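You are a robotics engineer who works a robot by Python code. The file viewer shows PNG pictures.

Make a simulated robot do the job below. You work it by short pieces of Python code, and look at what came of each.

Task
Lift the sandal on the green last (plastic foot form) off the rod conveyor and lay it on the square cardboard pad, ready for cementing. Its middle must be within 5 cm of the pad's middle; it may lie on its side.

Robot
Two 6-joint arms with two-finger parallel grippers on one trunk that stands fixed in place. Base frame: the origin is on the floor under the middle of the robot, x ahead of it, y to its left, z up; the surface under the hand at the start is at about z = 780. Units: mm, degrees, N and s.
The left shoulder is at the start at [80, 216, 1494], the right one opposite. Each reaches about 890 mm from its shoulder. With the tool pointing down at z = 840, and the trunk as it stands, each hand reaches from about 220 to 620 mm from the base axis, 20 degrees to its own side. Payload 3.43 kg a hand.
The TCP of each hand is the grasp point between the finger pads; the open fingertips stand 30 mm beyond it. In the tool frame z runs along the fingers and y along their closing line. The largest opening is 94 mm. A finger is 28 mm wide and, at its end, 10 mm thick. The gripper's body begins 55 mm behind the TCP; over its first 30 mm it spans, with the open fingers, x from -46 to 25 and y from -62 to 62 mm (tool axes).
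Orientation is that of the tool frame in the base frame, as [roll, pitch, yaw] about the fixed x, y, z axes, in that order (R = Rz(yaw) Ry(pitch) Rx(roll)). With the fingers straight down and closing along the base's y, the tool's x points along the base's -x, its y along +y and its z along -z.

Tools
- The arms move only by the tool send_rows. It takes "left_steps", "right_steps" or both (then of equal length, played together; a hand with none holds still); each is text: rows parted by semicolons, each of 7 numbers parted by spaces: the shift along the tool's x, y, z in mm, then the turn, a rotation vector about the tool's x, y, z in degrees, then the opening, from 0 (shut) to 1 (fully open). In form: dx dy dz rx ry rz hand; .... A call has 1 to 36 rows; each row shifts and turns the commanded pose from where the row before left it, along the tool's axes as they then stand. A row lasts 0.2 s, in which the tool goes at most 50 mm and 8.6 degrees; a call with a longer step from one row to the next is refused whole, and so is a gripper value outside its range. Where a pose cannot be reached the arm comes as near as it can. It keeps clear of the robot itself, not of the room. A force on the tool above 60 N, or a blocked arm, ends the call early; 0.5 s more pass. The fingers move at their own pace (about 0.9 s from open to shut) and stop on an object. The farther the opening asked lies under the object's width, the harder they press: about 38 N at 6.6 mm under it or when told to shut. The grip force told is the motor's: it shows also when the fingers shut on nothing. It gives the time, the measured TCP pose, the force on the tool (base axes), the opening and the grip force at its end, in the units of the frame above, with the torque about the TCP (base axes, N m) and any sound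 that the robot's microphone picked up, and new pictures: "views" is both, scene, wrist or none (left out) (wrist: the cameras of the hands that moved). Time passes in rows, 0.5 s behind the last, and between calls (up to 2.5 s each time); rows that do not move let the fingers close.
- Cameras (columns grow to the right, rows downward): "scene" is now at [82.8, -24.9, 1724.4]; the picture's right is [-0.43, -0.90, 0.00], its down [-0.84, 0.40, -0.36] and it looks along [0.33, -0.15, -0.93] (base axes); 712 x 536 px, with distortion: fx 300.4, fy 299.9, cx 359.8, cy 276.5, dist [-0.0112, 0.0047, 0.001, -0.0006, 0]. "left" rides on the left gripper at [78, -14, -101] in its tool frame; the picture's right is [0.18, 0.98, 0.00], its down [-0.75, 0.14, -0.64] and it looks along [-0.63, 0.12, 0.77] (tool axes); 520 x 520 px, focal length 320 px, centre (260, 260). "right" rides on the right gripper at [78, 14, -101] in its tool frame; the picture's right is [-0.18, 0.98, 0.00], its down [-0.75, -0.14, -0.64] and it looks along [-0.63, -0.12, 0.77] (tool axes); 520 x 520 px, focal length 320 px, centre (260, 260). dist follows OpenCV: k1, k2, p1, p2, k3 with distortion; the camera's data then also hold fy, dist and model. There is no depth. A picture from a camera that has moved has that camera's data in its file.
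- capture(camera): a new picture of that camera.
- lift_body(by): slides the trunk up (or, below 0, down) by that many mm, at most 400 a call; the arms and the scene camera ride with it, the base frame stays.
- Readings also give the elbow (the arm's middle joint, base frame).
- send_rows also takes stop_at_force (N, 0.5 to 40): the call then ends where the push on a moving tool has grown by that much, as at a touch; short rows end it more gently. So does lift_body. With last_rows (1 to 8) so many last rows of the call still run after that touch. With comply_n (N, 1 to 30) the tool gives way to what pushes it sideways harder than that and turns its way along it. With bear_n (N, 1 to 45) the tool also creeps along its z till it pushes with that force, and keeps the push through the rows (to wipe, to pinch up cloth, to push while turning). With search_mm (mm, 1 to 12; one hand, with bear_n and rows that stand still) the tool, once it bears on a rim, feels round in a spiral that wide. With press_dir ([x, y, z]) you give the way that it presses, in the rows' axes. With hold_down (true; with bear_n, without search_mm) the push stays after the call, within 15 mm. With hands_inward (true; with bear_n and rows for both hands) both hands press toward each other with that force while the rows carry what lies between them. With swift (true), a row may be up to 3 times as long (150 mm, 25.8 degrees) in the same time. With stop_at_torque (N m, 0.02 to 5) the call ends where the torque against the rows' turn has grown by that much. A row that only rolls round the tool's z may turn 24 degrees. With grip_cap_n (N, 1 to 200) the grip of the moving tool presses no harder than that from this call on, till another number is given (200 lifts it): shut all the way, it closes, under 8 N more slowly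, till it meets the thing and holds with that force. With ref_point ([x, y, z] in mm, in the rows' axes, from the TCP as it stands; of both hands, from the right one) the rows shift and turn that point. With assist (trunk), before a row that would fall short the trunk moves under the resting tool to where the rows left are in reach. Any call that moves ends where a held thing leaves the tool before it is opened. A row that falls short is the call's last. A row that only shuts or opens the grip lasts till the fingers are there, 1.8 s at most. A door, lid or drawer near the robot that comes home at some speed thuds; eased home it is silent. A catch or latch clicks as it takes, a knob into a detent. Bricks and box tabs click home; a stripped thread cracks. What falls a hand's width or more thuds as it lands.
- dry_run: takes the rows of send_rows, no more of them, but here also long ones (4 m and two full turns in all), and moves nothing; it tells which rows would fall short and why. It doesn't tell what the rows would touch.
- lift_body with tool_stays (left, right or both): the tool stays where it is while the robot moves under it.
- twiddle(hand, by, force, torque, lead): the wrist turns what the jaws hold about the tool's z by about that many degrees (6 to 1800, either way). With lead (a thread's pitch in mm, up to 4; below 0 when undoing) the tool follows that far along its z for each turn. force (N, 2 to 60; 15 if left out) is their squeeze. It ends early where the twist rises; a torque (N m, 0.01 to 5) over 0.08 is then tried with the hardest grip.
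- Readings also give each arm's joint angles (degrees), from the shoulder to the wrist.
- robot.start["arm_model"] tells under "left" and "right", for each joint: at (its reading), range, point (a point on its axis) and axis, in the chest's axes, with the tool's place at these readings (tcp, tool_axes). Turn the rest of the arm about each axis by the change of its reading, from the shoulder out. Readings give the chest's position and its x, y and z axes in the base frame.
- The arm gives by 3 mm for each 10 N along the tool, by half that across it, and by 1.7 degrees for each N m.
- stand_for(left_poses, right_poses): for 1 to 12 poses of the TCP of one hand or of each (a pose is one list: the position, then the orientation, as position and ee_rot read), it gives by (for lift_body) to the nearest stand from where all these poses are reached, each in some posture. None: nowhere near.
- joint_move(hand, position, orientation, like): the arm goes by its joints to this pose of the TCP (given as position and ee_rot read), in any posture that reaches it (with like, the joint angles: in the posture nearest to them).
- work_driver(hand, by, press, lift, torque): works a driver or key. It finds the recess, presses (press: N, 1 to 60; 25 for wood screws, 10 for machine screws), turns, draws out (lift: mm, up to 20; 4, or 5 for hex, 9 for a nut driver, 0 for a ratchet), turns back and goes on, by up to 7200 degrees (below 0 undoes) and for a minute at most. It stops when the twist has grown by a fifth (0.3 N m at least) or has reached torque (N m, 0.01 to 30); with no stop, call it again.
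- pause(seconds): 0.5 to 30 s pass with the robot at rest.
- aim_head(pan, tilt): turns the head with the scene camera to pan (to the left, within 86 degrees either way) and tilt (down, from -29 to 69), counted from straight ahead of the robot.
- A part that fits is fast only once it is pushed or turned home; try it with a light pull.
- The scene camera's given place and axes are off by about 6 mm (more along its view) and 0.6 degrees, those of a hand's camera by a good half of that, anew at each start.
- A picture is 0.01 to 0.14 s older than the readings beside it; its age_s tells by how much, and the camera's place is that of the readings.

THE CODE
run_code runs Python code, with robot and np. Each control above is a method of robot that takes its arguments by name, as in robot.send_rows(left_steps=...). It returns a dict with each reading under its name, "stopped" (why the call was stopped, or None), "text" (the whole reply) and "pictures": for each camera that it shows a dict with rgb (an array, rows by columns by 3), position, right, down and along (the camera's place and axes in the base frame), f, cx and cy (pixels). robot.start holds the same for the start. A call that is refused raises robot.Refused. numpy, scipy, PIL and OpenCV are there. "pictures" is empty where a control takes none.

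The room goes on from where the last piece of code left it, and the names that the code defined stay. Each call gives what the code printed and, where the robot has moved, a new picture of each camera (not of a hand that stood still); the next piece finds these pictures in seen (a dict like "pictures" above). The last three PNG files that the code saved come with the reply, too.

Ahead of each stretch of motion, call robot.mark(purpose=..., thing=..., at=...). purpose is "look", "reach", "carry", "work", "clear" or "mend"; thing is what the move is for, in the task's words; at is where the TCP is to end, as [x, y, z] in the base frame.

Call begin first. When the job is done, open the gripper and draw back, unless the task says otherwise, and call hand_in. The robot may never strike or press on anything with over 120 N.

Request:
begin()

```text
The code runs in /workdir/runs/start0.
time: 0.0
left_position: [530.4, 36.8, 1062.9]
left_ee_rot: [-179.9, 0.1, -179.9]
left_ft_force: [0.6, 0.3, -0.4]
left_moment: [0.02, 0.01, -0.05]
left_grip_width: 93.9
left_grip_force: 0.1
left_joint angles: [-21.7, 23.5, 0.0, 89.8, 0.0, -113.2, 21.7]
left_elbow: [244.8, 150.9, 1177.5]
right_position: [292.5, -256.9, 985.5]
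right_ee_rot: [180.0, 0.0, 180.0]
right_ft_force: [0.1, 0.2, 0.3]
right_moment: [-0.03, -0.04, -0.03]
right_grip_width: 94.2
right_grip_force: 0.0
right_joint angles: [11.3, -21.8, 0.0, 127.0, 0.0, -105.2, -11.3]
right_elbow: [-16.9, -195.2, 1145.9]
trunk travel left (down, up): [-825.0, 15.0]
chest position: [1.1, 0.3, 1493.2]
chest axes: [[1.0, 0.0002, -0.0002], [-0.0002, 1.0, 0.0], [0.0002, 0.0, 1.0]]
head pan, tilt: [-25.2, 68.7]
at 0 s; pictures: scene, right, left
```

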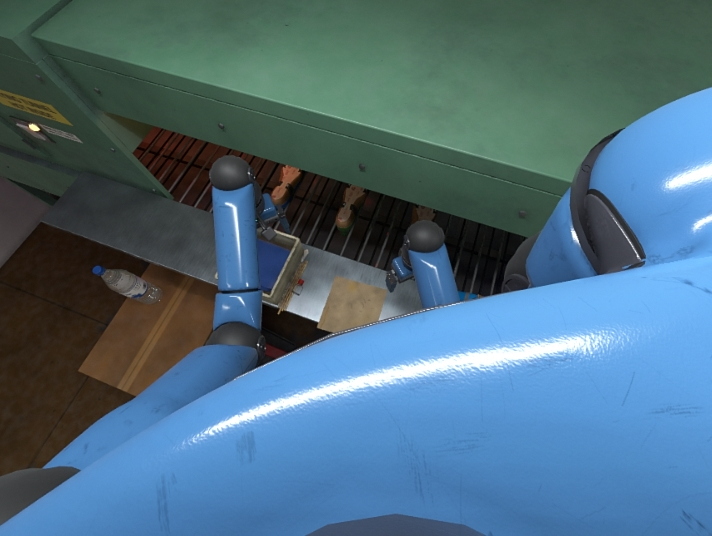

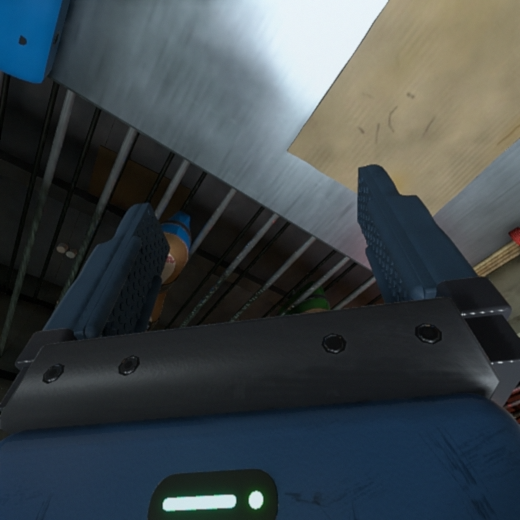

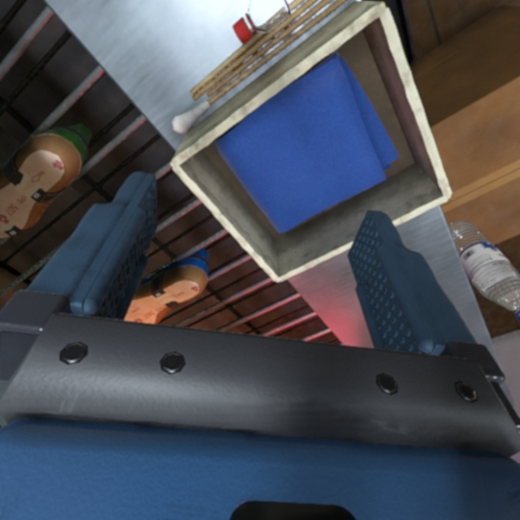

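```python
from PIL import Image
import cv2
S=robot.start
print(S.keys())
for k,p in S['pictures'].items():
    print(k,{a:b for a,b in p.items() if a!='rgb'})
print(S['arm_model'])
def crop(p,box,s,name):
    im=Image.fromarray(np.array(p['rgb'],dtype=np.uint8)).crop(box)
    im=im.resize((im.width*s,im.height*s),Image.BICUBIC); im.save(name)
P0=S['pictures']
crop(P0['scene'],(250,140,490,350),4,'a.png')
crop(P0['left'],(0,90,240,340),4,'b.png')
crop(P0['right'],(120,170,400,340),4,'c.png')
```

```text
dict_keys(['stopped', 'text', 'time', 'left_position', 'left_ee_rot', 'left_ft_force', 'left_moment', 'left_grip_width', 'left_grip_force', 'left_joint angles', 'left_elbow', 'right_position', 'right_ee_rot', 'right_ft_force', 'right_moment', 'right_grip_width', 'right_grip_force', 'right_joint angles', 'right_elbow', 'trunk travel left (down, up)', 'chest position', 'chest axes', 'head pan, tilt', 'pictures', 'arm_model'])
scene {'position': array([  82.8,  -24.9, 1724.4]), 'right': array([-0.4263, -0.9046,  0.    ]), 'down': array([-0.843 ,  0.3973, -0.3627]), 'along': array([ 0.328 , -0.1546, -0.9319]), 'f': 300.4, 'cx': 359.8, 'cy': 276.5, 'fy': 299.9, 'dist': array([-0.0112,  0.0047,  0.001 , -0.0006,  0.    ]), 'model': 'radial', 'age_s': 0.102}
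right {'position': array([ 213.9, -244.6, 1086.9]), 'right': array([1.844e-01, 9.829e-01, 7.000e-04]), 'down': array([ 0.7522, -0.1415,  0.6436]), 'along': array([ 0.6326, -0.1181, -0.7654]), 'f': 320.2, 'cx': 260.0, 'cy': 260.0, 'age_s': 0.08}
left {'position': array([ 453.3,   22.5, 1162.5]), 'right': array([-1.850e-01,  9.827e-01,  5.000e-04]), 'down': array([0.7532, 0.1415, 0.6423]), 'along': array([ 0.6312,  0.1192, -0.7665]), 'f': 320.2, 'cx': 260.0, 'cy': 260.0, 'age_s': 0.076}
{'left': {'at': [-21.7, 23.46, 0.0, 89.75, 0.0, -113.21, 21.7], 'range': [[-107.0, 107.0], [-66.0, 124.0], [0.0, 0.0], [2.0, 147.0], [-164.0, 164.0], [-115.0, 115.0], [-172.0, 172.0]], 'point': [[79.7, 215.7, 102.1], [79.7, 215.7, 0.2], [120.0, 199.7, -99.5], [245.4, 149.8, -317.5], [345.7, 109.9, -311.4], [530.1, 36.5, -226.3], [530.1, 36.5, -296.3]], 'axis': [[-0.0002, 0.0, 1.0], [-0.3697, -0.9292, 0.0], [0.0, 0.0, 0.0], [-0.3697, -0.9292, 0.0], [-0.8539, 0.3397, -0.3943], [-0.3696, -0.9292, -0.0001], [-0.0002, 0.0, 1.0]], 'slides': [False, False, False, False, False, False, False], 'tcp': [530.2, 36.5, -431.3], 'tool_axes': [[-1.0, -0.0002, -0.0002], [-0.0002, 1.0, 0.0], [0.0002, 0.0, -1.0]]}, 'right': {'at': [11.33, -21.77, 0.0, 126.98, 0.01, -105.18, -11.31], 'range': [[-107.0, 107.0], [-66.0, 124.0], [0.0, 0.0], [2.0, 147.0], [-164.0, 164.0], [-115.0, 115.0], [-172.0, 172.0]], 'point': [[79.7, -215.6, 102.1], [79.7, -215.6, 0.2], [40.2, -207.6, -100.7], [-18.3, -195.9, -350.1], [87.4, -217.1, -359.1], [291.7, -258.0, -302.5], [291.7, -258.0, -372.5]], 'axis': [[0.0002, 0.0, -1.0], [-0.1965, -0.9805, 0.0], [0.0, 0.0, 0.0], [-0.1965, -0.9805, 0.0], [0.9461, -0.1896, 0.2625], [-0.1964, -0.9805, -0.0002], [0.0007, 0.0001, -1.0]], 'slides': [False, False, False, False, False, False, False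], 'tcp': [291.8, -258.0, -507.5], 'tool_axes': [[-1.0, 0.0003, -0.0007], [0.0003, 1.0, 0.0001], [0.0007, 0.0001, -1.0]]}}
at 0 s; pictures: a.png, b.png, c.png
```

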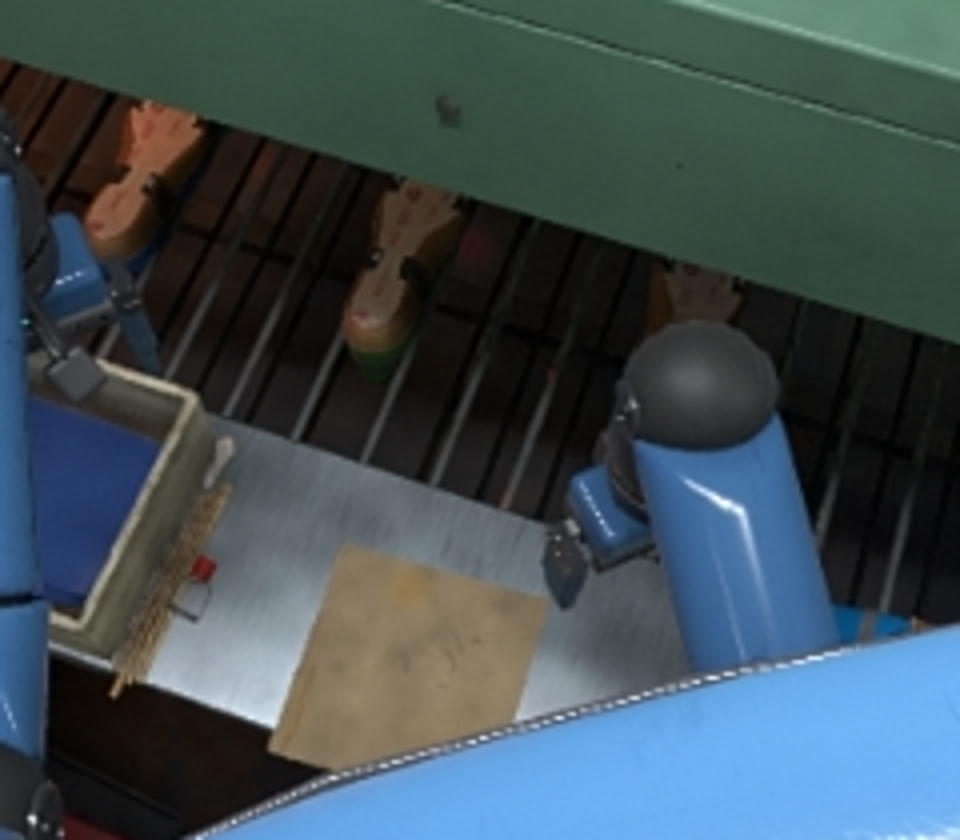

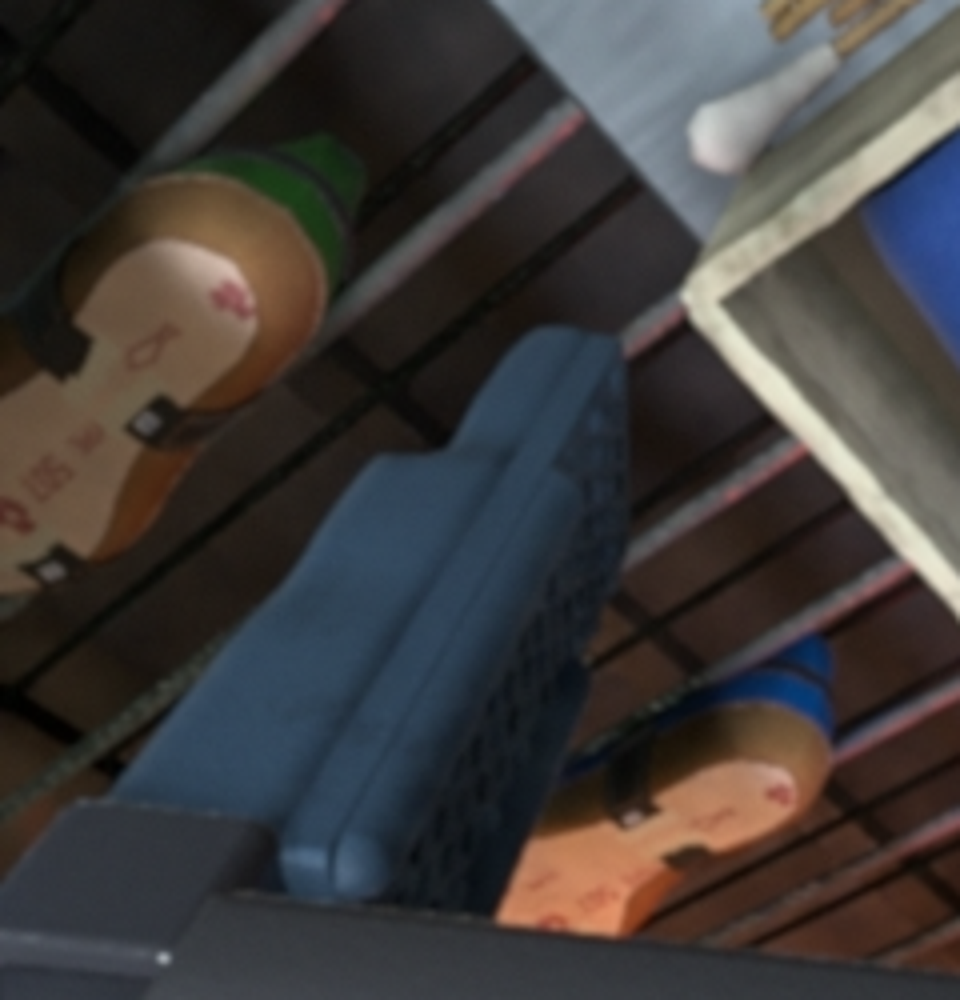

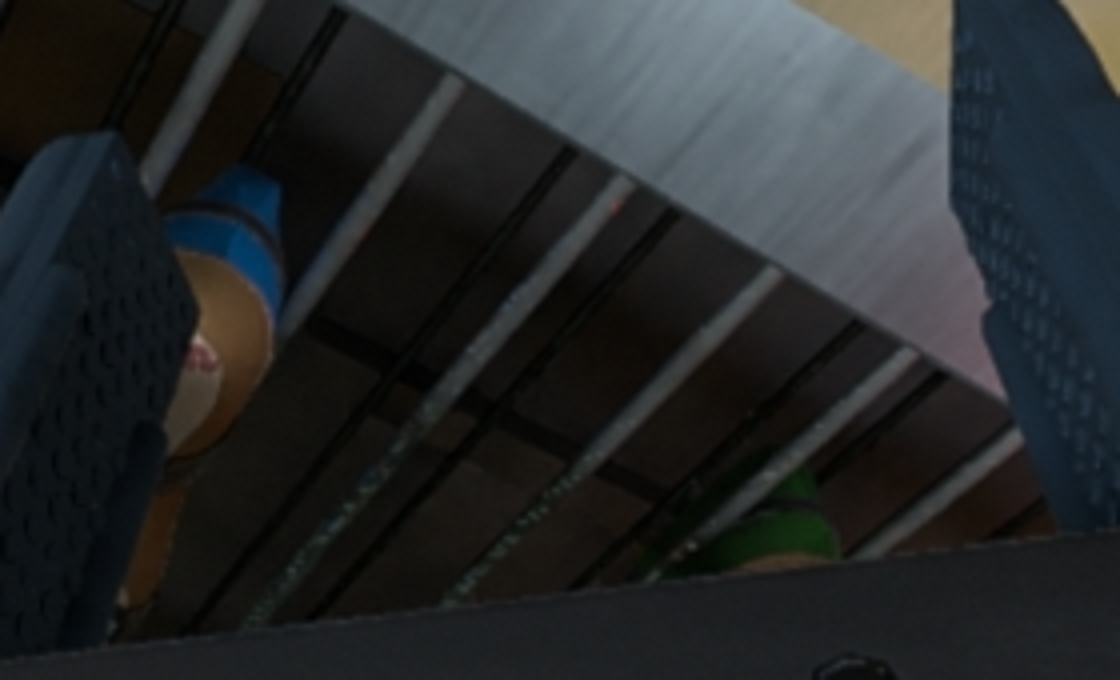

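```python
from scipy.spatial.transform import Rotation as Rot
np.set_printoptions(precision=1,suppress=True)
def ray(p,u,v):
    if 'dist' in p:
        K=np.array([[p['f'],0,p['cx']],[0,p.get('fy',p['f']),p['cy']],[0,0,1.]])
        x,y=cv2.undistortPoints(np.array([[[u,v]]],float),K,np.array(p['dist']))[0,0]
    else:
        x,y=(u-p['cx'])/p['f'],(v-p['cy'])/p['f']
    d=x*np.array(p['right'])+y*np.array(p['down'])+np.array(p['along'])
    return np.array(p['position'],float),d/np.linalg.norm(d)
def onz(p,u,v,z):
    o,d=ray(p,u,v); return o+d*(z-o[2])/d[2]
def tri(*obs):
    A=np.zeros((3,3));b=np.zeros(3);rs=[]
    for p,u,v in obs:
        o,d=ray(p,u,v);M=np.eye(3)-np.outer(d,d);A+=M;b+=M@o;rs.append((M,o))
    X=np.linalg.solve(A,b)
    return X,[round(float(np.linalg.norm(M@(X-o))),1) for M,o in rs]
def proj(p,X):
    X=np.atleast_2d(X)-np.array(p['position'])
    c=np.stack([X@p['right'],X@p['down'],X@p['along']],1)
    K=np.array([[p['f'],0,p['cx']],[0,p.get('fy',p['f']),p['cy']],[0,0,1.]])
    uv,_=cv2.projectPoints(c.astype(float),np.zeros(3),np.zeros(3),K,np.array(p.get('dist',np.zeros(5))))
    return uv[:,0]
sc,L,R=P0['scene'],P0['left'],P0['right']
print('pad corner',tri((sc,250+549/4,140+598/4),(R,287,151)))
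print('heel mark',tri((sc,250+358/4,140+316/4),(L,232/4,90+299/4)))
print('buckle L',tri((sc,250+376/4,140+258/4),(L,148/4,90+423/4)))
print('box corner',tri((sc,250+197/4,140+394/4),(L,171,163)))
print('green tip',tri((sc,250+376/4,140+384/4),(L,348/4,90+148/4),(R,120+780/4,170+450/4)))
for n,(u,v) in dict(a=(341,546),b=(549,598),c=(269,752),d=(514,722)).items(): print(n,onz(sc,250+u/4,140+v/4,783))
for u,v in [(287,151),(388,0),(433,217),(519,141)]: print(onz(R,u,v,783))
print('edge',onz(sc,250+210/4,140+412/4,780),onz(sc,250+545/4,140+522/4,780),onz(sc,82,174,780))
r=robot.capture(camera='scene'); print(r['text'])
P1={'scene':r['pictures']['scene']}
P1['left']=robot.capture(camera='left')['pictures']['left']
crop(P1['scene'],(0,0,712,400),2,'a.png')
crop(P1['left'],(0,0,520,520),2,'b.png')
```

```text
pad corner (array([ 330.5, -240.8,  794.4]), [0.1, 0.1])
heel mark (array([ 686.2, -221.8,  728.6]), [3.9, 3.9])
buckle L (array([ 742.7, -264.5,  726.8]), [5.6, 5.6])
box corner (array([616.4, -48.1, 817.2]), [0.2, 0.2])
green tip (array([ 663.6, -220.5,  632.5]), [6.8, 4.5, 2.6])
a [ 449.3 -106.4  783. ]
b [ 333.6 -243.5  783. ]
c [313.5  14.6 783. ]
d [ 252.7 -170.8  783. ]
[ 334.9 -240.6  783. ]
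[ 236.4 -152.6  783. ]
[439.2 -90.4 783. ]
[365.9 -23.8 783. ]
edge [616.4 -52.9 780. ] [ 396.7 -272.3  780. ] [1271.   618.3  780. ]
taken
at 0 s; pictures: a.png, b.png
```

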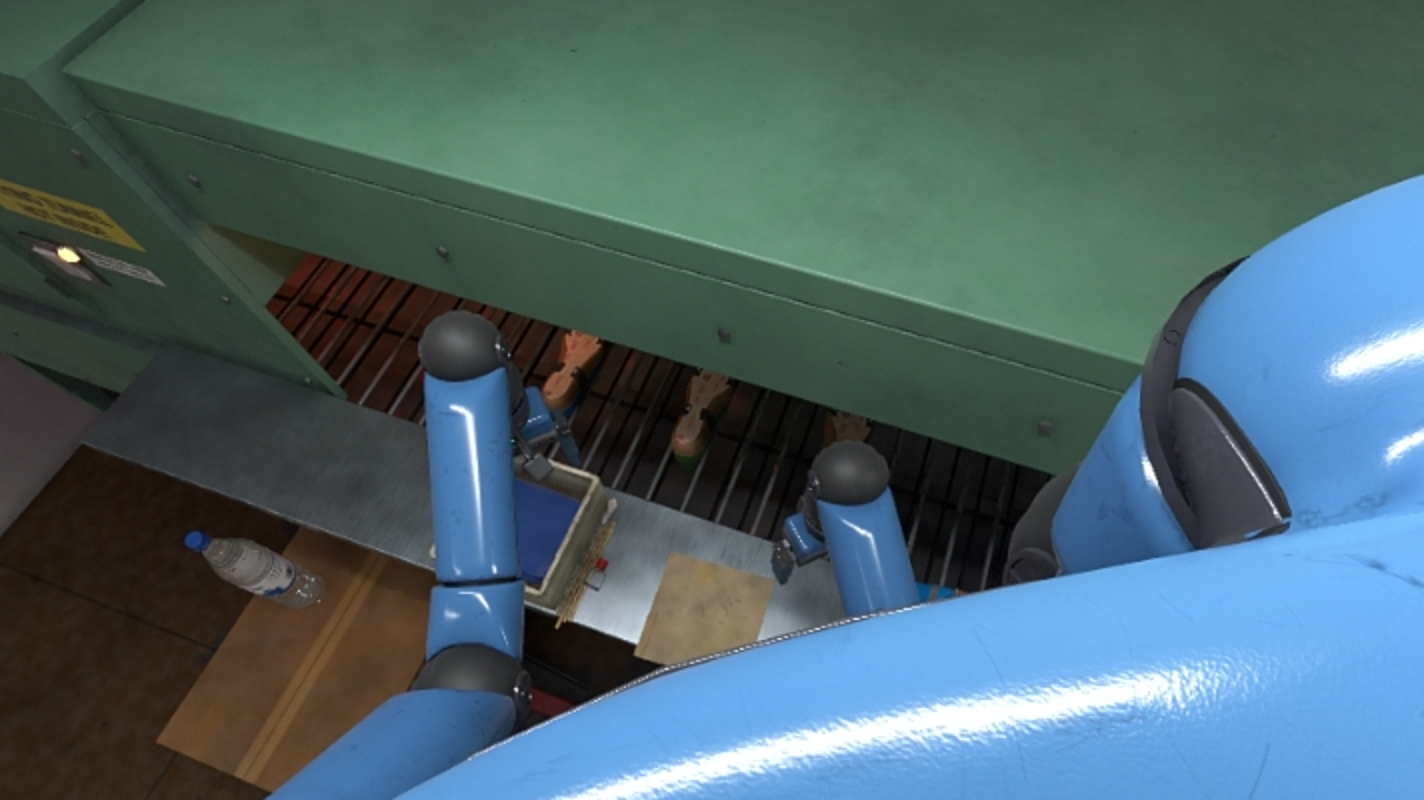

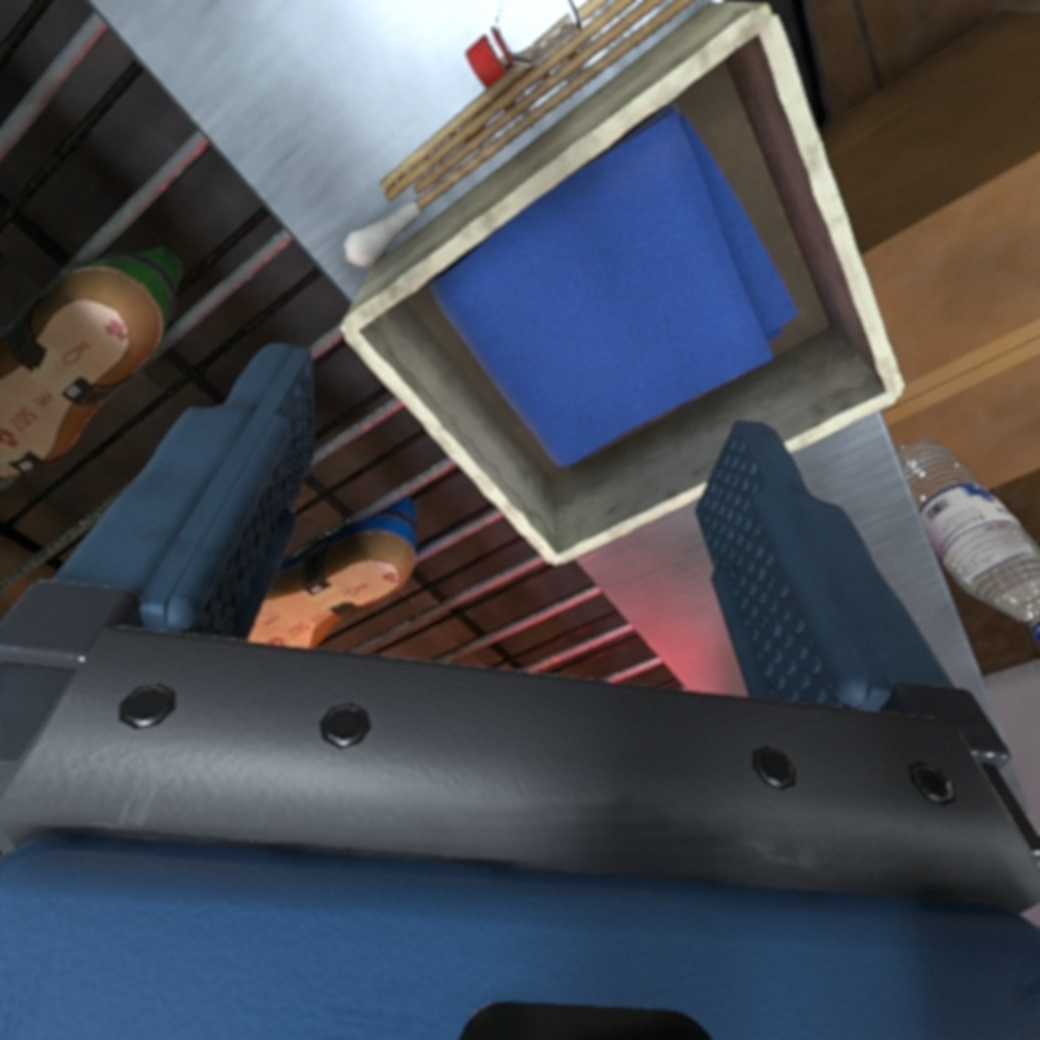

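```python
def gam(p,box,s,name,g=0.6):
    a=np.array(p['rgb'],float)/255
    im=Image.fromarray((a**g*255).astype(np.uint8)).crop(box)
    im.resize((im.width*s,im.height*s),Image.BICUBIC).save(name)
avg=dict(sc); avg['rgb']=np.mean([np.array(robot.capture(camera='scene')['pictures']['scene']['rgb'],float) for i in range(4)],0)
gam(avg,(0,10,200,240),5,'a.png')
gam(avg,(300,160,400,270),10,'b.png')
gam(R,(0,0,520,400),2,'c.png')
def sd(X):
    X=np.array(X,float); return np.array([(X[0]+X[1])/2**.5,(X[0]-X[1])/2**.5,X[2]])
def xy(s,d,z): return np.array([(s+d)/2**.5,(s-d)/2**.5,z])
```

```text
at 0 s; pictures: a.png, b.png, c.png
```

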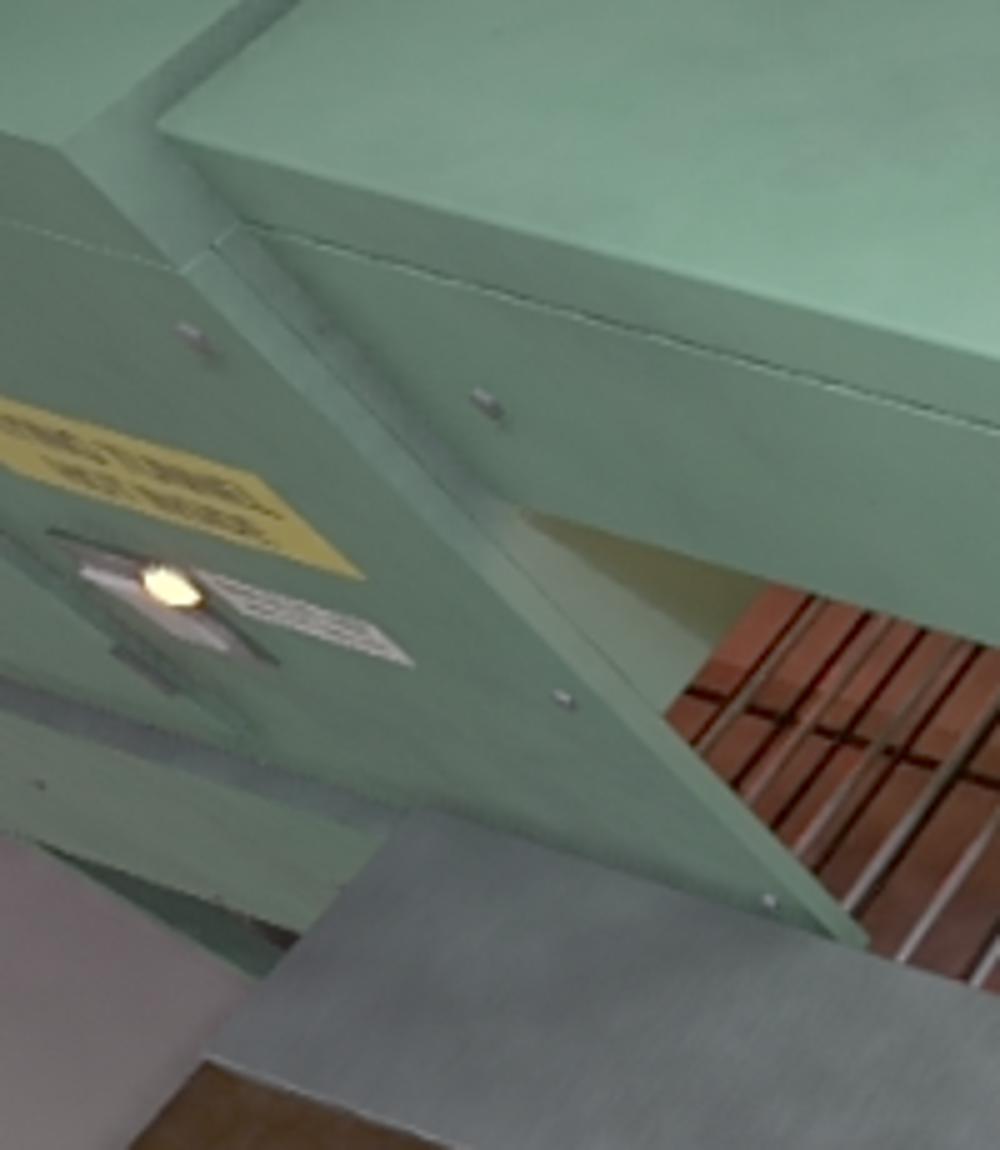

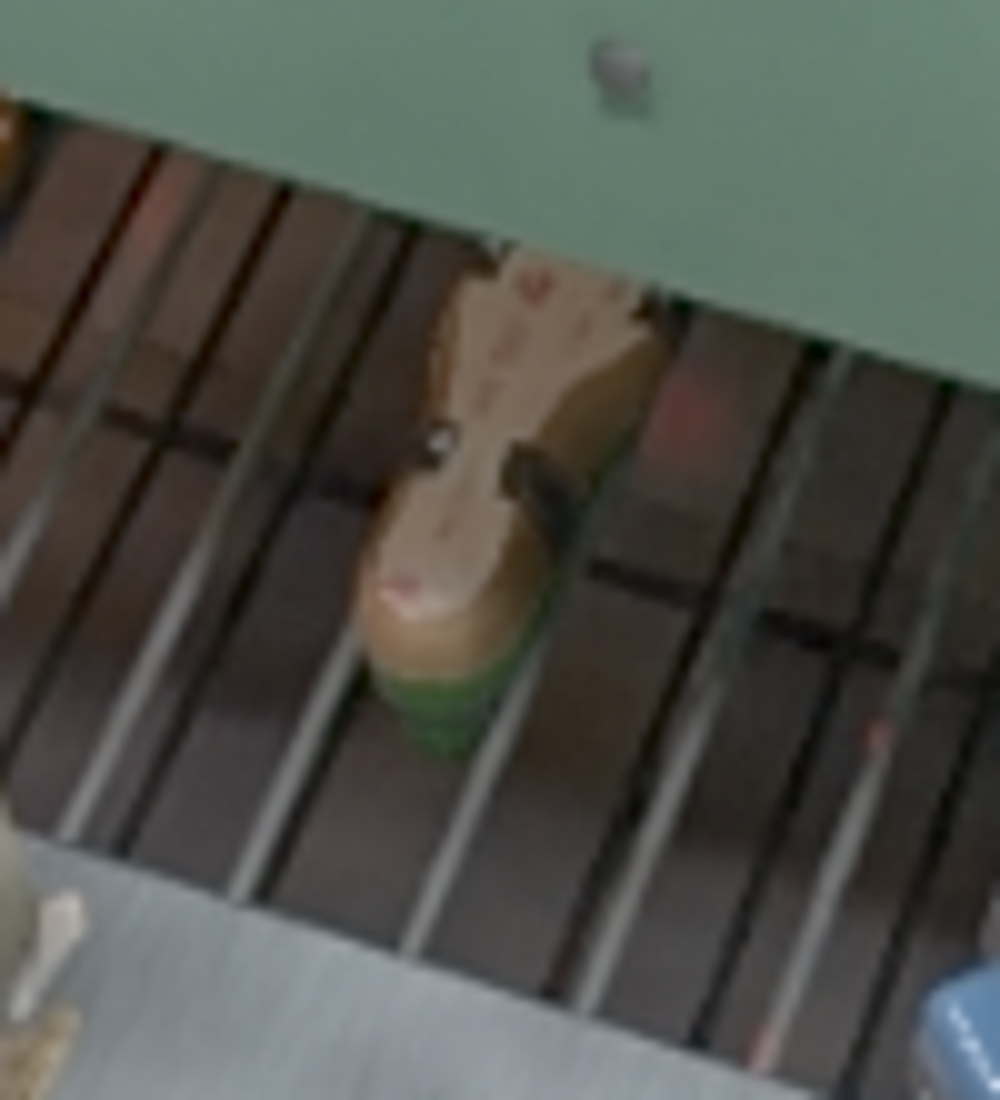

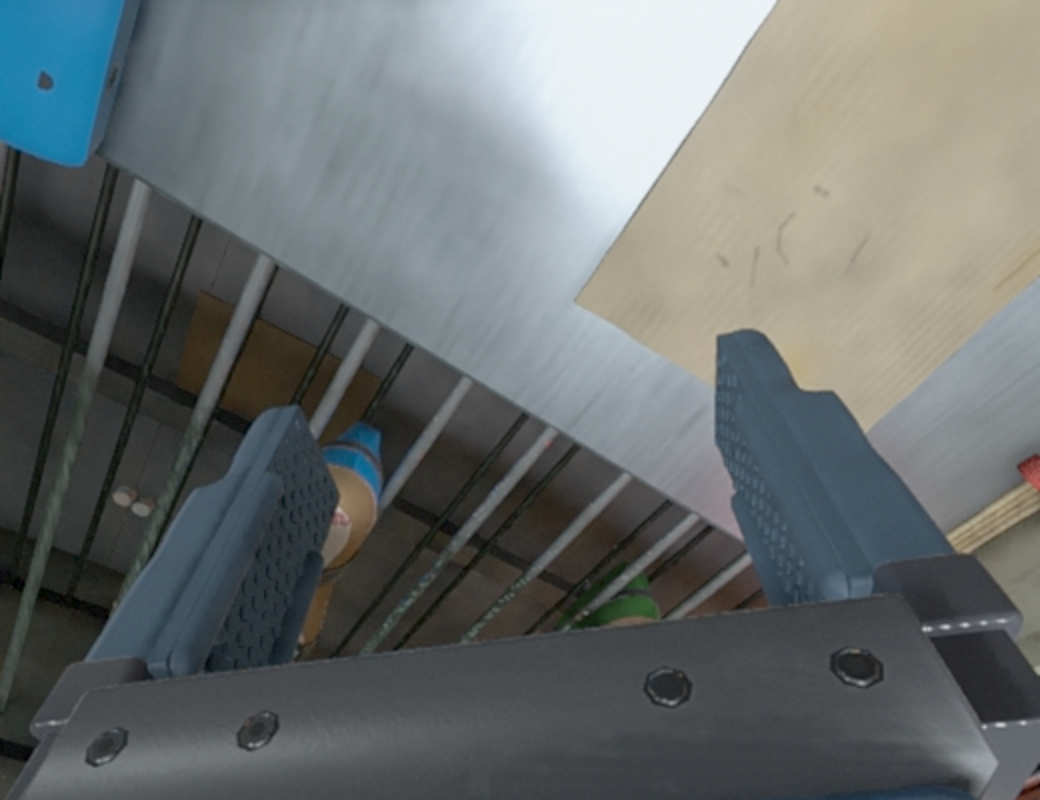

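```python
def ons(p,u,v,s):
    o,d=ray(p,u,v);o=sd(o);d=sd(d);return o+d*(s-o[0])/d[0]
def ond(p,u,v,dd):
    o,d=ray(p,u,v);o=sd(o);d=sd(d);return o+d*(dd-o[1])/d[1]
c=sd(onz(sc,865/5,10+950/5,780));print('tunnel corner',c)
for n,(u,v) in dict(tuntop=(62,148),tseam=(184,270),hoodtop=(158,125),seam=(240,222),bot=(500,506),wallbot=(668,716),wallbot2=(772,584)).items():
    print(n,ons(sc,u/5,10+v/5,c[0]))
print('ledge back edge scene',[sd(onz(sc,u,v,780)) for u,v in [(173,200),(300,243),(382,270)]])
print('ledge back edge right',[sd(onz(R,u/2,v/2,780)) for u,v in [(105,160),(470,380),(745,541)]])
print('ledge back edge left',[sd(onz(L,u/2,v/2,780)) for u,v in [(88,0),(348,300),(683,688)]])
print('ledge front',[sd(onz(sc,u,v,780)) for u,v in [(41,222),(250+272/4,140+727/4)]],[sd(onz(L,u/2,v/2,780)) for u,v in [(882,412),(980,680)]])
for z in (640,670,700,730,760):
    print(z,'scene',[sd(onz(sc,300+u/10,160+v/10,z))[:2] for u,v in [(66,838),(238,895),(350,645),(408,950),(525,670),(585,1010),(758,1068)]])
    print('   left',[sd(onz(L,u/2,v/2,z))[:2] for u,v in [(100,22),(0,142),(203,140),(65,262),(287,237),(165,345)]])
    print('   right',[sd(onz(R,u/2,v/2,z))[:2] for u,v in [(550,433),(624,478),(694,517),(590,610),(745,560),(668,618)]])
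```

```text
tunnel corner [931.1 476.  780. ]
tuntop [ 931.1  468.9 1333.3]
tseam [ 931.1  469.1 1285.5]
hoodtop [ 931.1  506.4 1321.9]
seam [ 931.1  503.6 1285.1]
bot [ 931.1  502.4 1142.2]
wallbot [ 931.1  489.8 1003.6]
wallbot2 [ 931.1  603.6 1005.4]
ledge back edge scene [array([931.1, 476. , 780. ]), array([406.8, 470.3, 780. ]), array([102.1, 469.9, 780. ])]
ledge back edge right [array([-134.3,  471.6,  780. ]), array([ 47.7, 472.1, 780. ]), array([253.8, 469.9, 780. ])]
ledge back edge left [array([228.5, 473.2, 780. ]), array([399.1, 473.2, 780. ]), array([873.9, 474.4, 780. ])]
ledge front [array([1333.8,  231. ,  780. ]), array([238.1, 231.1, 780. ])] [array([661.3, 226.9, 780. ]), array([1027.2,  227. ,  780. ])]
640 scene [array([434.4, 534.4]), array([359.1, 534.1]), array([359.2, 657.1]), array([286. , 534.3]), array([286.6, 670.5]), array([210.7, 533.5]), array([138.4, 533. ])]
   left [array([199.7, 538.7]), array([199.3, 659. ]), array([280. , 538.6]), array([272.7, 699.2]), array([359.2, 539. ]), array([361.4, 693.6])]
   right [array([158.5, 543.5]), array([238.1, 544.3]), array([319.2, 542. ]), array([319.1, 693.7]), array([398. , 553.5]), array([394.3, 657.4])]
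670 scene [array([423.5, 521.7]), array([350.3, 521.4]), array([350.4, 641. ]), array([279.2, 521.7]), array([279.8, 654. ]), array([206. , 520.9]), array([135.7, 520.3])]
   left [array([207.6, 525.2]), array([207.2, 638.6]), array([283.2, 525.2]), array([276.4, 676.5]), array([357.9, 525.6]), array([360. , 671.3])]
   right [array([146.4, 528.8]), array([220.7, 529.5]), array([296.3, 527.4]), array([296.3, 668.9]), array([369.8, 538.1]), array([366.4, 635. ])]
700 scene [array([412.6, 509. ]), array([341.5, 508.7]), array([341.6, 624.9]), array([272.5, 509. ]), array([273. , 637.6]), array([201.3, 508.2]), array([133. , 507.7])]
   left [array([215.4, 511.8]), array([215. , 618.3]), array([286.5, 511.8]), array([280.1, 653.8]), array([356.6, 512.1]), array([358.6, 649. ])]
   right [array([134.3, 514.1]), array([203.3, 514.8]), array([273.4, 512.8]), array([273.4, 644.1]), array([341.6, 522.7]), array([338.4, 612.6])]
730 scene [array([401.7, 496.3]), array([332.7, 496.1]), array([332.8, 608.9]), array([265.7, 496.3]), array([266.2, 621.1]), array([196.6, 495.5]), array([130.3, 495.1])]
   left [array([223.3, 498.3]), array([222.9, 597.9]), array([289.7, 498.3]), array([283.7, 631.2]), array([355.3, 498.7]), array([357.1, 626.6])]
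   right [array([122.2, 499.4]), array([185.8, 500. ]), array([250.6, 498.2]), array([250.5, 619.3]), array([313.4, 507.3]), array([310.5, 590.3])]
760 scene [array([390.8, 483.7]), array([323.9, 483.4]), array([324. , 592.8]), array([258.9, 483.6]), array([259.4, 604.7]), array([191.9, 482.9]), array([127.6, 482.4])]
   left [array([231.1, 484.9]), array([230.8, 577.6]), array([293. , 484.9]), array([287.4, 608.5]), array([354. , 485.2]), array([355.7, 604.3])]
   right [array([110.1, 484.6]), array([168.4, 485.2]), array([227.7, 483.5]), array([227.6, 594.5]), array([285.3, 491.9]), array([282.6, 567.9])]
at 0 s; pictures: none, as the robot has not moved
```

```python
from scipy.spatial.transform import Slerp, RotationSpline
from scipy.interpolate import CubicSpline, PchipInterpolator
from scipy.optimize import least_squares
AM=S['arm_model']
def fk(h,q,cz=1493.2):
    m=AM[h];T=np.eye(4);pts=[]
    for i in range(7):
        p=np.array(m['point'][i]);a=np.array(m['axis'][i])
        pts.append(T[:3,:3]@p+T[:3,3])
        if np.linalg.norm(a)>0:
            Rm=Rot.from_rotvec(a/np.linalg.norm(a)*np.radians(q[i]-m['at'][i])).as_matrix()
            A=np.eye(4);A[:3,:3]=Rm;A[:3,3]=p-Rm@p;T=T@A
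    off=np.array([1.1,0.3,cz])
    return T[:3,:3]@np.array(m['tcp'])+T[:3,3]+off,Rot.from_matrix(T[:3,:3]@np.array(m['tool_axes']).T),np.array(pts)+off
idx=[0,1,3,4,5,6]
def ik(h,p,Rr,q0,cz):
    rg=np.array(AM[h]['range'])[idx]
    def f(x):
        q=np.zeros(7);q[idx]=x;pp,RR,_=fk(h,q,cz)
        return np.r_[pp-p,200*(RR*Rr.inv()).as_rotvec()]
    r=least_squares(f,np.clip(np.array(q0)[idx],rg[:,0]+.01,rg[:,1]-.01),bounds=(rg[:,0],rg[:,1]))
    q=np.zeros(7);q[idx]=r.x;return q,np.linalg.norm(r.fun)
DOWN=Rot.from_matrix(np.diag([-1.,1,-1]))
def ori(yaw,tilt,roll=0,pitch=0):
    # heading yaw; the fingers lean forward by tilt; roll about the level heading axis
    return Rot.from_euler('z',yaw,degrees=True)*Rot.from_euler('y',pitch,degrees=True)*Rot.from_euler('x',roll,degrees=True)*Rot.from_euler('y',-tilt,degrees=True)*DOWN
def pose(r,h): return np.array(r[h+'_position'],float),Rot.from_euler('xyz',r[h+'_ee_rot'],degrees=True)
def rows(ps,Rs,g):
    g=np.broadcast_to(g,(len(ps)-1,));out=[]
    for i in range(1,len(ps)):
        d=Rs[i-1].inv().apply(ps[i]-ps[i-1]);w=(Rs[i-1].inv()*Rs[i]).as_rotvec(degrees=True)
        out.append(' '.join('%.3f'%v for v in [*d,*w,g[i-1]]))
    return '; '.join(out)
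def path(keys,n,ts=None,ease=0.6):
    P=np.array([k[0] for k in keys]);RR=Rot.concatenate([k[1] for k in keys])
    if ts is None:
        seg=[max(np.linalg.norm(P[i+1]-P[i]),4*np.degrees((RR[i].inv()*RR[i+1]).magnitude())) for i in range(len(P)-1)]
        ts=np.r_[0,np.cumsum(seg)]/np.sum(seg)
    u=np.linspace(0,1,n+1);u=np.clip((1-ease)*u+ease*(3*u*u-2*u**3),0,ts[-1])
    ps=PchipInterpolator(ts,P)(u);Rs=Slerp(ts,RR)(u)
    return ps,[Rs[i] for i in range(n+1)]
G=(xy(321,725,727),ori(-45,32))
print(robot.stand_for(right_poses=[[*G[0],*G[1].as_euler('xyz',degrees=True)]])['text'])
for by in (-260,-290,-320):
    q,e=ik('right',*G,[0,50,0,40,-30,-60,20],1493+by);print(by,q,round(e,1),sd(fk('right',q,1493+by)[2][3]),sd(fk('right',q,1493+by)[2][5]))
print('bottle',tri((sc,153,295),(L,463,229)),tri((sc,105,274),(L,519,311)))
pl,Rl=path([pose(S,'left'),(np.array([500,340,1150.]),ori(17,32))],14)
pr,Rr=path([pose(S,'right'),(xy(315,500,900),ori(-45,32))],14)
ql=S['left_joint angles'];qr=S['right_joint angles']
for i in range(15):
    ql,el=ik('left',pl[i],Rl[i],ql,1493);qr,er=ik('right',pr[i],Rr[i],qr,1493)
    print(ql,round(el),qr,round(er),sd(fk('right',qr)[2][5]),round(np.linalg.norm(pl[i]-fk('right',qr)[2][5])))
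print(robot.dry_run(left_steps=rows(pl,Rl,1),right_steps=rows(pr,Rr,1))['text'])
```

```text
by: -600.0
-260 [ -0.6  43.7   0.   35.5 -26.4 -58.5  55.5] 0.0 [103.  403.1 996.7] [321.1 616.4 900.9]
-290 [ -0.6  41.3   0.   45.5 -24.6 -65.4  51.8] 0.0 [ 95.9 396.1 955.5] [321.1 616.4 900.9]
-320 [ -0.6  40.4   0.   52.6 -23.6 -71.   49. ] 0.0 [ 93.  393.3 921.2] [321.1 616.4 900.9]
bottle (array([810.5, 607.8, 499.9]), [4.0, 4.0]) (array([840.3, 633.6, 727.1]), [5.8, 5.8])
[ -21.7   23.3    0.    90.2    0.1 -113.4   21.8] 0 [  11.1  -21.8    0.   127.    -0.  -105.2  -11.1] 0 [  25.2  388.5 1190.7] 399
[ -20.8   22.1    0.    92.7   -0.6 -113.6   21.2] 0 [   9.2  -21.     0.   125.9   -0.3 -103.7   -7.6] 0 [  34.4  388.6 1187.5] 396
[ -19.3   20.5    0.    96.    -1.5 -113.9   20.3] 0 [   6.5  -19.8    0.   124.1   -0.9 -101.5   -2.7] 0 [  47.7  388.6 1182.7] 392
[ -17.5   18.6    0.    99.9   -2.5 -113.9   19.1] 0 [  3.3 -18.1   0.  121.8  -2.  -98.9   3.2] 0 [  64.6  388.6 1176.5] 388
[ -15.2   16.6    0.   104.1   -3.5 -113.8   17.6] 0 [ -0.1 -16.    0.  118.8  -3.6 -96.    9.7] 0 [  84.7  388.5 1168.9] 383
[ -12.5   14.5    0.   108.2   -4.4 -113.2   15.8] 0 [ -3.5 -13.5   0.  115.1  -5.7 -92.9  16.8] 0 [ 107.4  388.3 1160.2] 379
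[  -9.4   12.5    0.   112.2   -5.1 -112.4   13.8] 0 [ -6.8 -10.6   0.  110.8  -8.2 -89.7  24.1] 0 [ 132.3  388.  1150.3] 376
[  -6.    10.7    0.   115.8   -5.4 -111.2   11.7] 0 [ -9.9  -7.3   0.  105.8 -11.1 -86.6  31.4] 0 [ 158.7  387.8 1139.7] 375
[  -2.3    9.1    0.   119.    -5.4 -109.7    9.6] 0 [-12.6  -3.8   0.  100.3 -14.3 -83.6  38.8] 0 [ 185.9  387.8 1128.6] 375
[   1.4    7.8    0.   121.6   -4.9 -108.     7.6] 0 [-14.9  -0.1   0.   94.2 -17.6 -80.8  46. ] 0 [ 213.1  388.  1117.3] 377
[   5.2    6.8    0.   123.7   -4.2 -106.2    5.7] 0 [-16.8   3.8   0.   87.9 -20.9 -78.1  52.9] 0 [ 239.3  388.4 1106.2] 381
[   8.8    6.1    0.   125.3   -3.2 -104.5    3.9] 0 [-18.4   7.6   0.   81.3 -24.  -75.7  59.4] 0 [ 263.7  389.  1095.9] 386
[  11.9    5.6    0.   126.4   -2.1 -102.9    2.5] 0 [-19.6  11.2   0.   75.  -26.9 -73.5  65.2] 0 [ 285.2  389.9 1086.8] 391
[  14.5    5.4    0.   127.1   -1.1 -101.6    1.3] 0 [-20.5  14.3   0.   69.3 -29.2 -71.7  70.1] 0 [ 302.6  390.7 1079.4] 397
[  16.3    5.2    0.   127.5   -0.4 -100.7    0.5] 0 [-21.1  16.8   0.   64.8 -31.  -70.3  73.8] 0 [ 315.1  391.4 1074. ] 401
every row is in reach
at 0 s; pictures: scene
```

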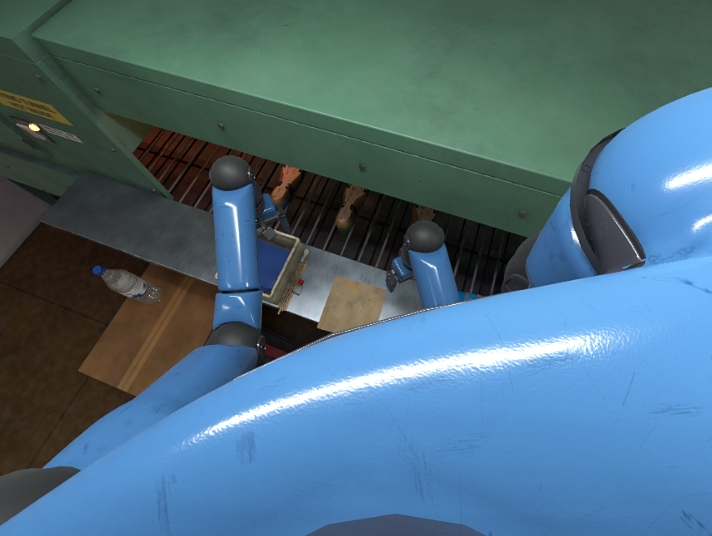

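```python
def pl6(k): return [float(v) for v in [*k[0],*k[1].as_euler('xyz',degrees=True)]]
for d,z,t in [(500,900,32),(600,800,32),(660,760,32),(700,727,32),(725,727,32),(725,727,40),(725,727,25),(745,727,32)]:
    k=(xy(321,d,z),ori(-45,t))
    print(d,z,t,robot.stand_for(right_poses=[pl6(k)])['text'])
p_,R_=path([pose(S,'right'),(xy(315,500,900),ori(-45,32)),G],20)
print(robot.dry_run(right_steps=rows(p_,R_,1))['text'])
```

```text
500 900 32 by: -200.0
600 800 32 by: -300.0
660 760 32 by: -500.0
700 727 32 by: -600.0
725 727 32 by: -600.0
725 727 40 by: -600.0
725 727 25 by: -500.0
745 727 32 by: -600.0
right hand would fall short: row 11, 12, 13, 17, 18, 19, 20 (row 11: the arm would meet the other arm; short by 26.0 mm and 3.0 degrees; the last pose is in reach with the trunk moved by -350.0 mm; with assist the robot looks for a place from which the rows are in reach)
at 0 s; pictures: scene
```

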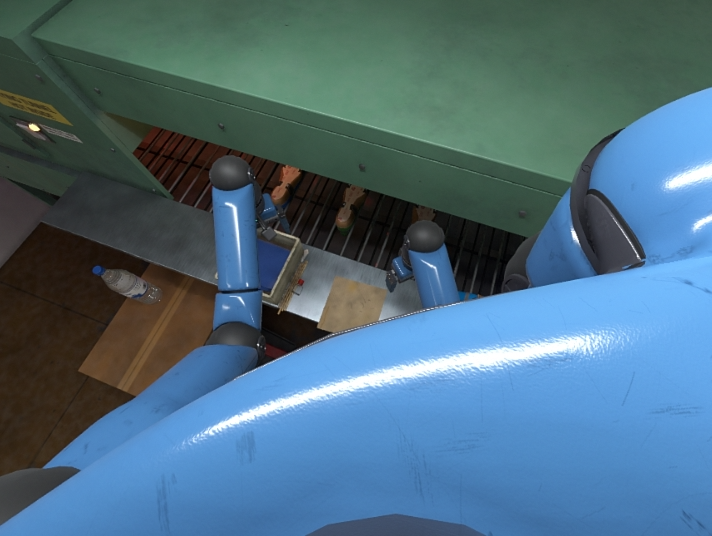

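```python
robot.mark(purpose='reach',thing='sandal on the green last',at=[float(v) for v in pr[-1]])
r=robot.send_rows(left_steps=rows(pl,Rl,1),right_steps=rows(pr,Rr,1),views='both')
print(r['text']);P2=r['pictures']
gam(P2['right'],(130,60,390,320),4,'a.png',0.7)
p_,R_=path([pose(r,'right'),G],10)
print(robot.dry_run(right_steps=rows(p_,R_,1))['text'])
print(robot.stand_for(right_poses=[pl6(G)])['text'])
```

```text
time: 3.3
left_position: [500.7, 339.0, 1148.7]
left_ee_rot: [179.9, 32.0, -163.1]
left_ft_force: [1.1, -0.4, -1.2]
left_moment: [-0.03, 0.02, -0.01]
left_grip_width: 93.9
left_grip_force: 0.0
left_joint angles: [16.2, 5.4, 0.0, 127.2, -0.5, -100.6, 0.4]
left_elbow: [147.4, 234.6, 1135.6]
right_position: [576.2, -131.4, 900.2]
right_ee_rot: [-179.9, 32.0, 135.0]
right_ft_force: [0.9, 1.2, 0.1]
right_moment: [0.03, 0.03, -0.03]
right_grip_width: 94.2
right_grip_force: 0.1
right_joint angles: [-21.0, 16.9, 0.0, 64.7, -31.0, -70.3, 73.8]
right_elbow: [209.3, -162.2, 1159.5]
left joints allow a turn about the tool's z of: [170.0, -170.0]
right joints allow a turn about the tool's z of: [90.0, -240.0]
trunk travel left (down, up): [-825.0, 15.0]
chest position: [1.2, 0.8, 1493.2]
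chest axes: [[1.0, 0.0, -0.0003], [0.0, 1.0, -0.0003], [0.0003, 0.0003, 1.0]]
head pan, tilt: [-25.2, 68.7]
right hand would fall short: row 4, 5, 6, 7, 8, 9, 10 (row 4: the arm is stretched; short by 6.0 mm and 0.0 degrees; the last pose is in reach with the trunk moved by -350.0 mm; with assist the robot looks for a place from which the rows are in reach)
by: -600.0
at 3 s; pictures: scene, right, left, a.png
```

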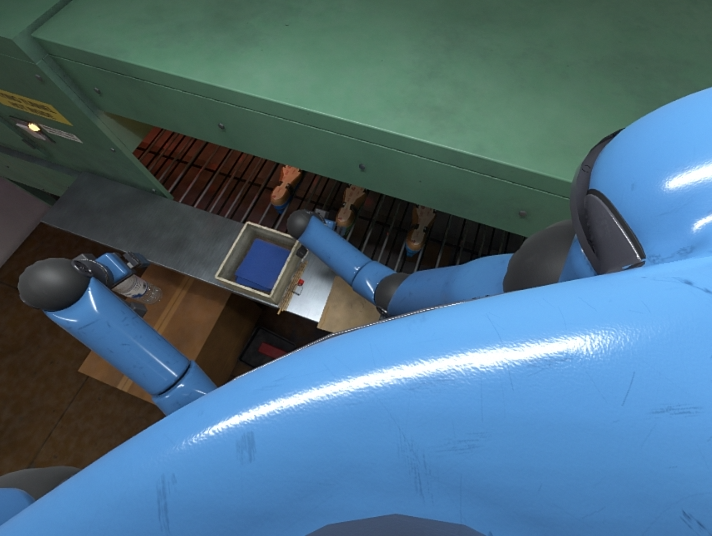

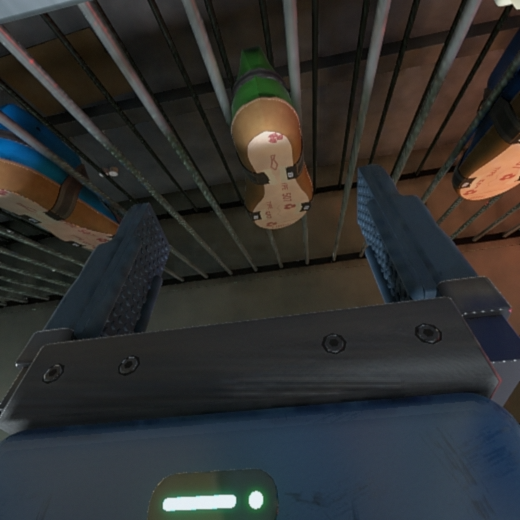

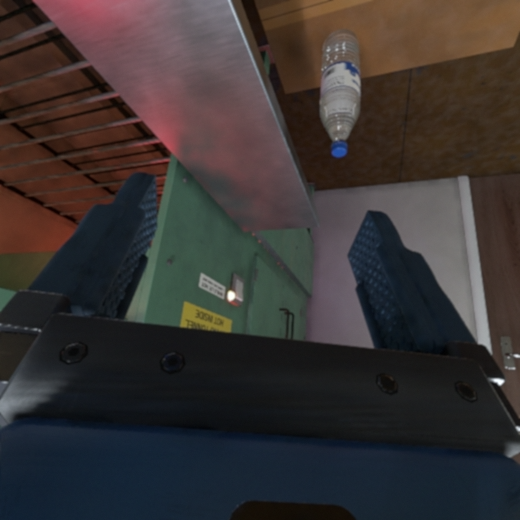

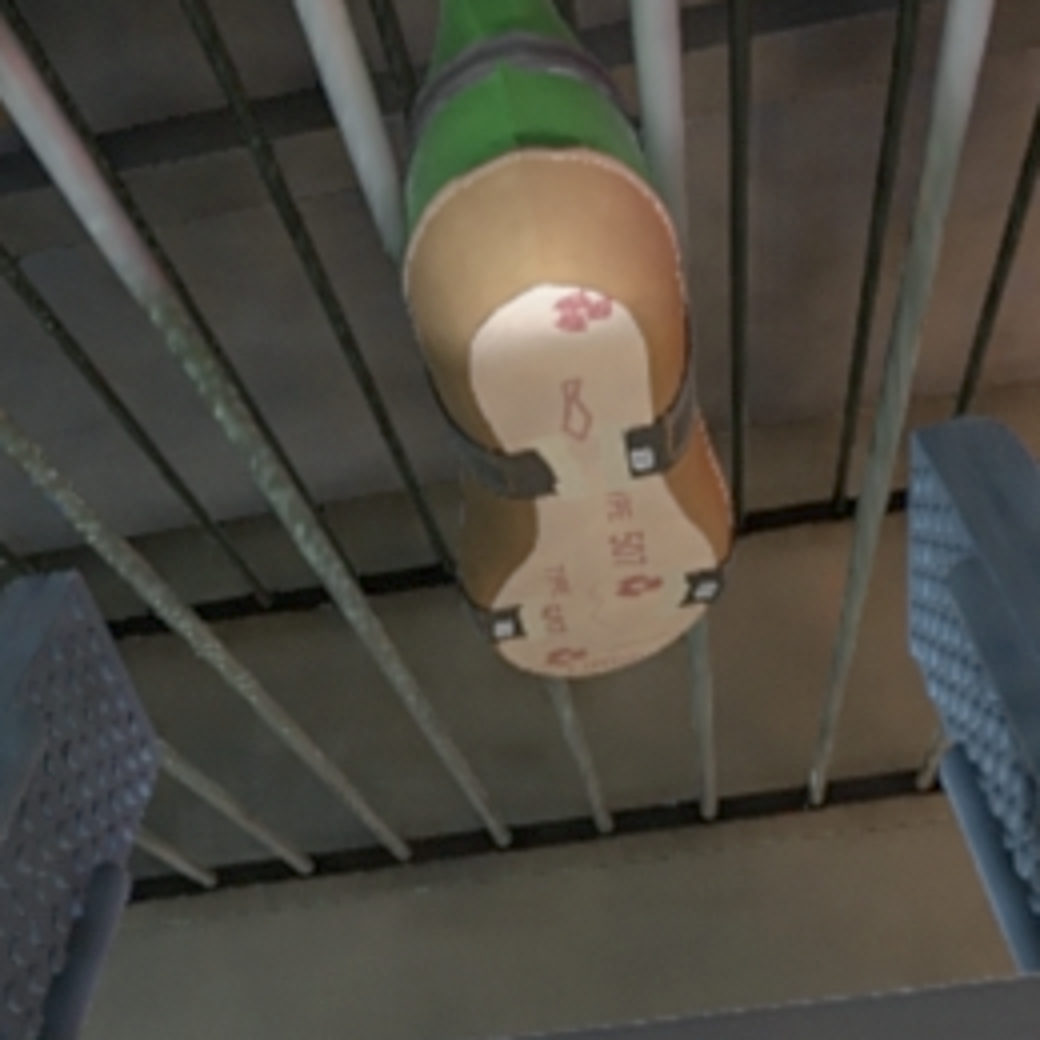

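```python
R2=P2['right']
def r2(u,v): return (R2,130+u/4,60+v/4)
def l0(u,v): return (L,u/4,90+v/4)
def s0(u,v): return (sc,300+u/10,160+v/10)
def T(n,*o):
    X,e=tri(*o);print(n,sd(X),e);return X
T('heel mark',r2(580,310),l0(232,299));T(' sc',r2(580,310),s0(397,590))
T('buckle L',r2(642,459),l0(148,423));T(' sc',r2(642,459),s0(440,443))
T('buckle L2',r2(706,590),l0(51,570));T(' sc',r2(706,590),s0(494,248))
T('flame',r2(638,586),l0(12,513));T(' sc',r2(638,586),s0(535,285))
T('strap R',r2(554,492),l0(60,384))
T('cone', (R2,258,47),l0(364,165)); T('cone2',(R2,243,49),l0(330,135))
for z in (675,685,695):
    print(z,[sd(onz(*r2(u,v),z))[:2] for u,v in [(318,0),(385,190),(604,828),(655,0),(660,120),(709,815),(970,0),(816,800),(0,60),(503,840)]])
gam(R2,(0,80,150,270),6,'a.png',0.7)
gam(R2,(200,30,340,240),5,'b.png',0.7)
gam(P2['scene'],(260,150,450,270),6,'c.png',0.6)
```

```text
heel mark [326.8 640.  736.4] [3.7, 3.7]
 sc [322.3 631.5 742.2] [1.1, 1.1]
buckle L [337.5 710.3 735.2] [4.1, 4.1]
 sc [331.7 700.2 740.7] [1.8, 1.8]
buckle L2 [354.4 811.9 729.5] [3.5, 3.5]
 sc [347.5 798.6 735. ] [3.0, 3.0]
flame [330.3 793.2 733.3] [3.8, 3.8]
 sc [324.7 786.6 735.5] [2.2, 2.2]
strap R [310.1 722.6 733.9] [4.3, 4.3]
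cone [321.9 627.8 631. ] [3.4, 3.4]
cone2 [306.  633.8 622.3] [3.9, 3.9]
675 [array([274.5, 595.1]), array([274.9, 653.2]), array([ 274.7, 1273. ]), array([350.9, 613.7]), array([350.1, 648.8]), array([ 350.9, 1277.2]), array([426.3, 632. ]), array([ 427.4, 1277.1]), array([198.3, 592.3]), array([ 200.8, 1267.6])]
685 [array([276.5, 587.1]), array([276.9, 643.2]), array([ 276.7, 1240. ]), array([350.1, 605.1]), array([349.3, 638.9]), array([ 350.1, 1244. ]), array([422.7, 622.8]), array([ 423.8, 1244. ]), array([203.1, 584.5]), array([ 205.6, 1234.8])]
695 [array([278.6, 579.2]), array([278.9, 633.1]), array([ 278.7, 1206.9]), array([349.3, 596.5]), array([348.6, 629. ]), array([ 349.3, 1210.9]), array([419.1, 613.5]), array([ 420.1, 1210.8]), array([208. , 576.7]), array([ 210.3, 1202. ])]
at 3 s; pictures: a.png, b.png, c.png
```

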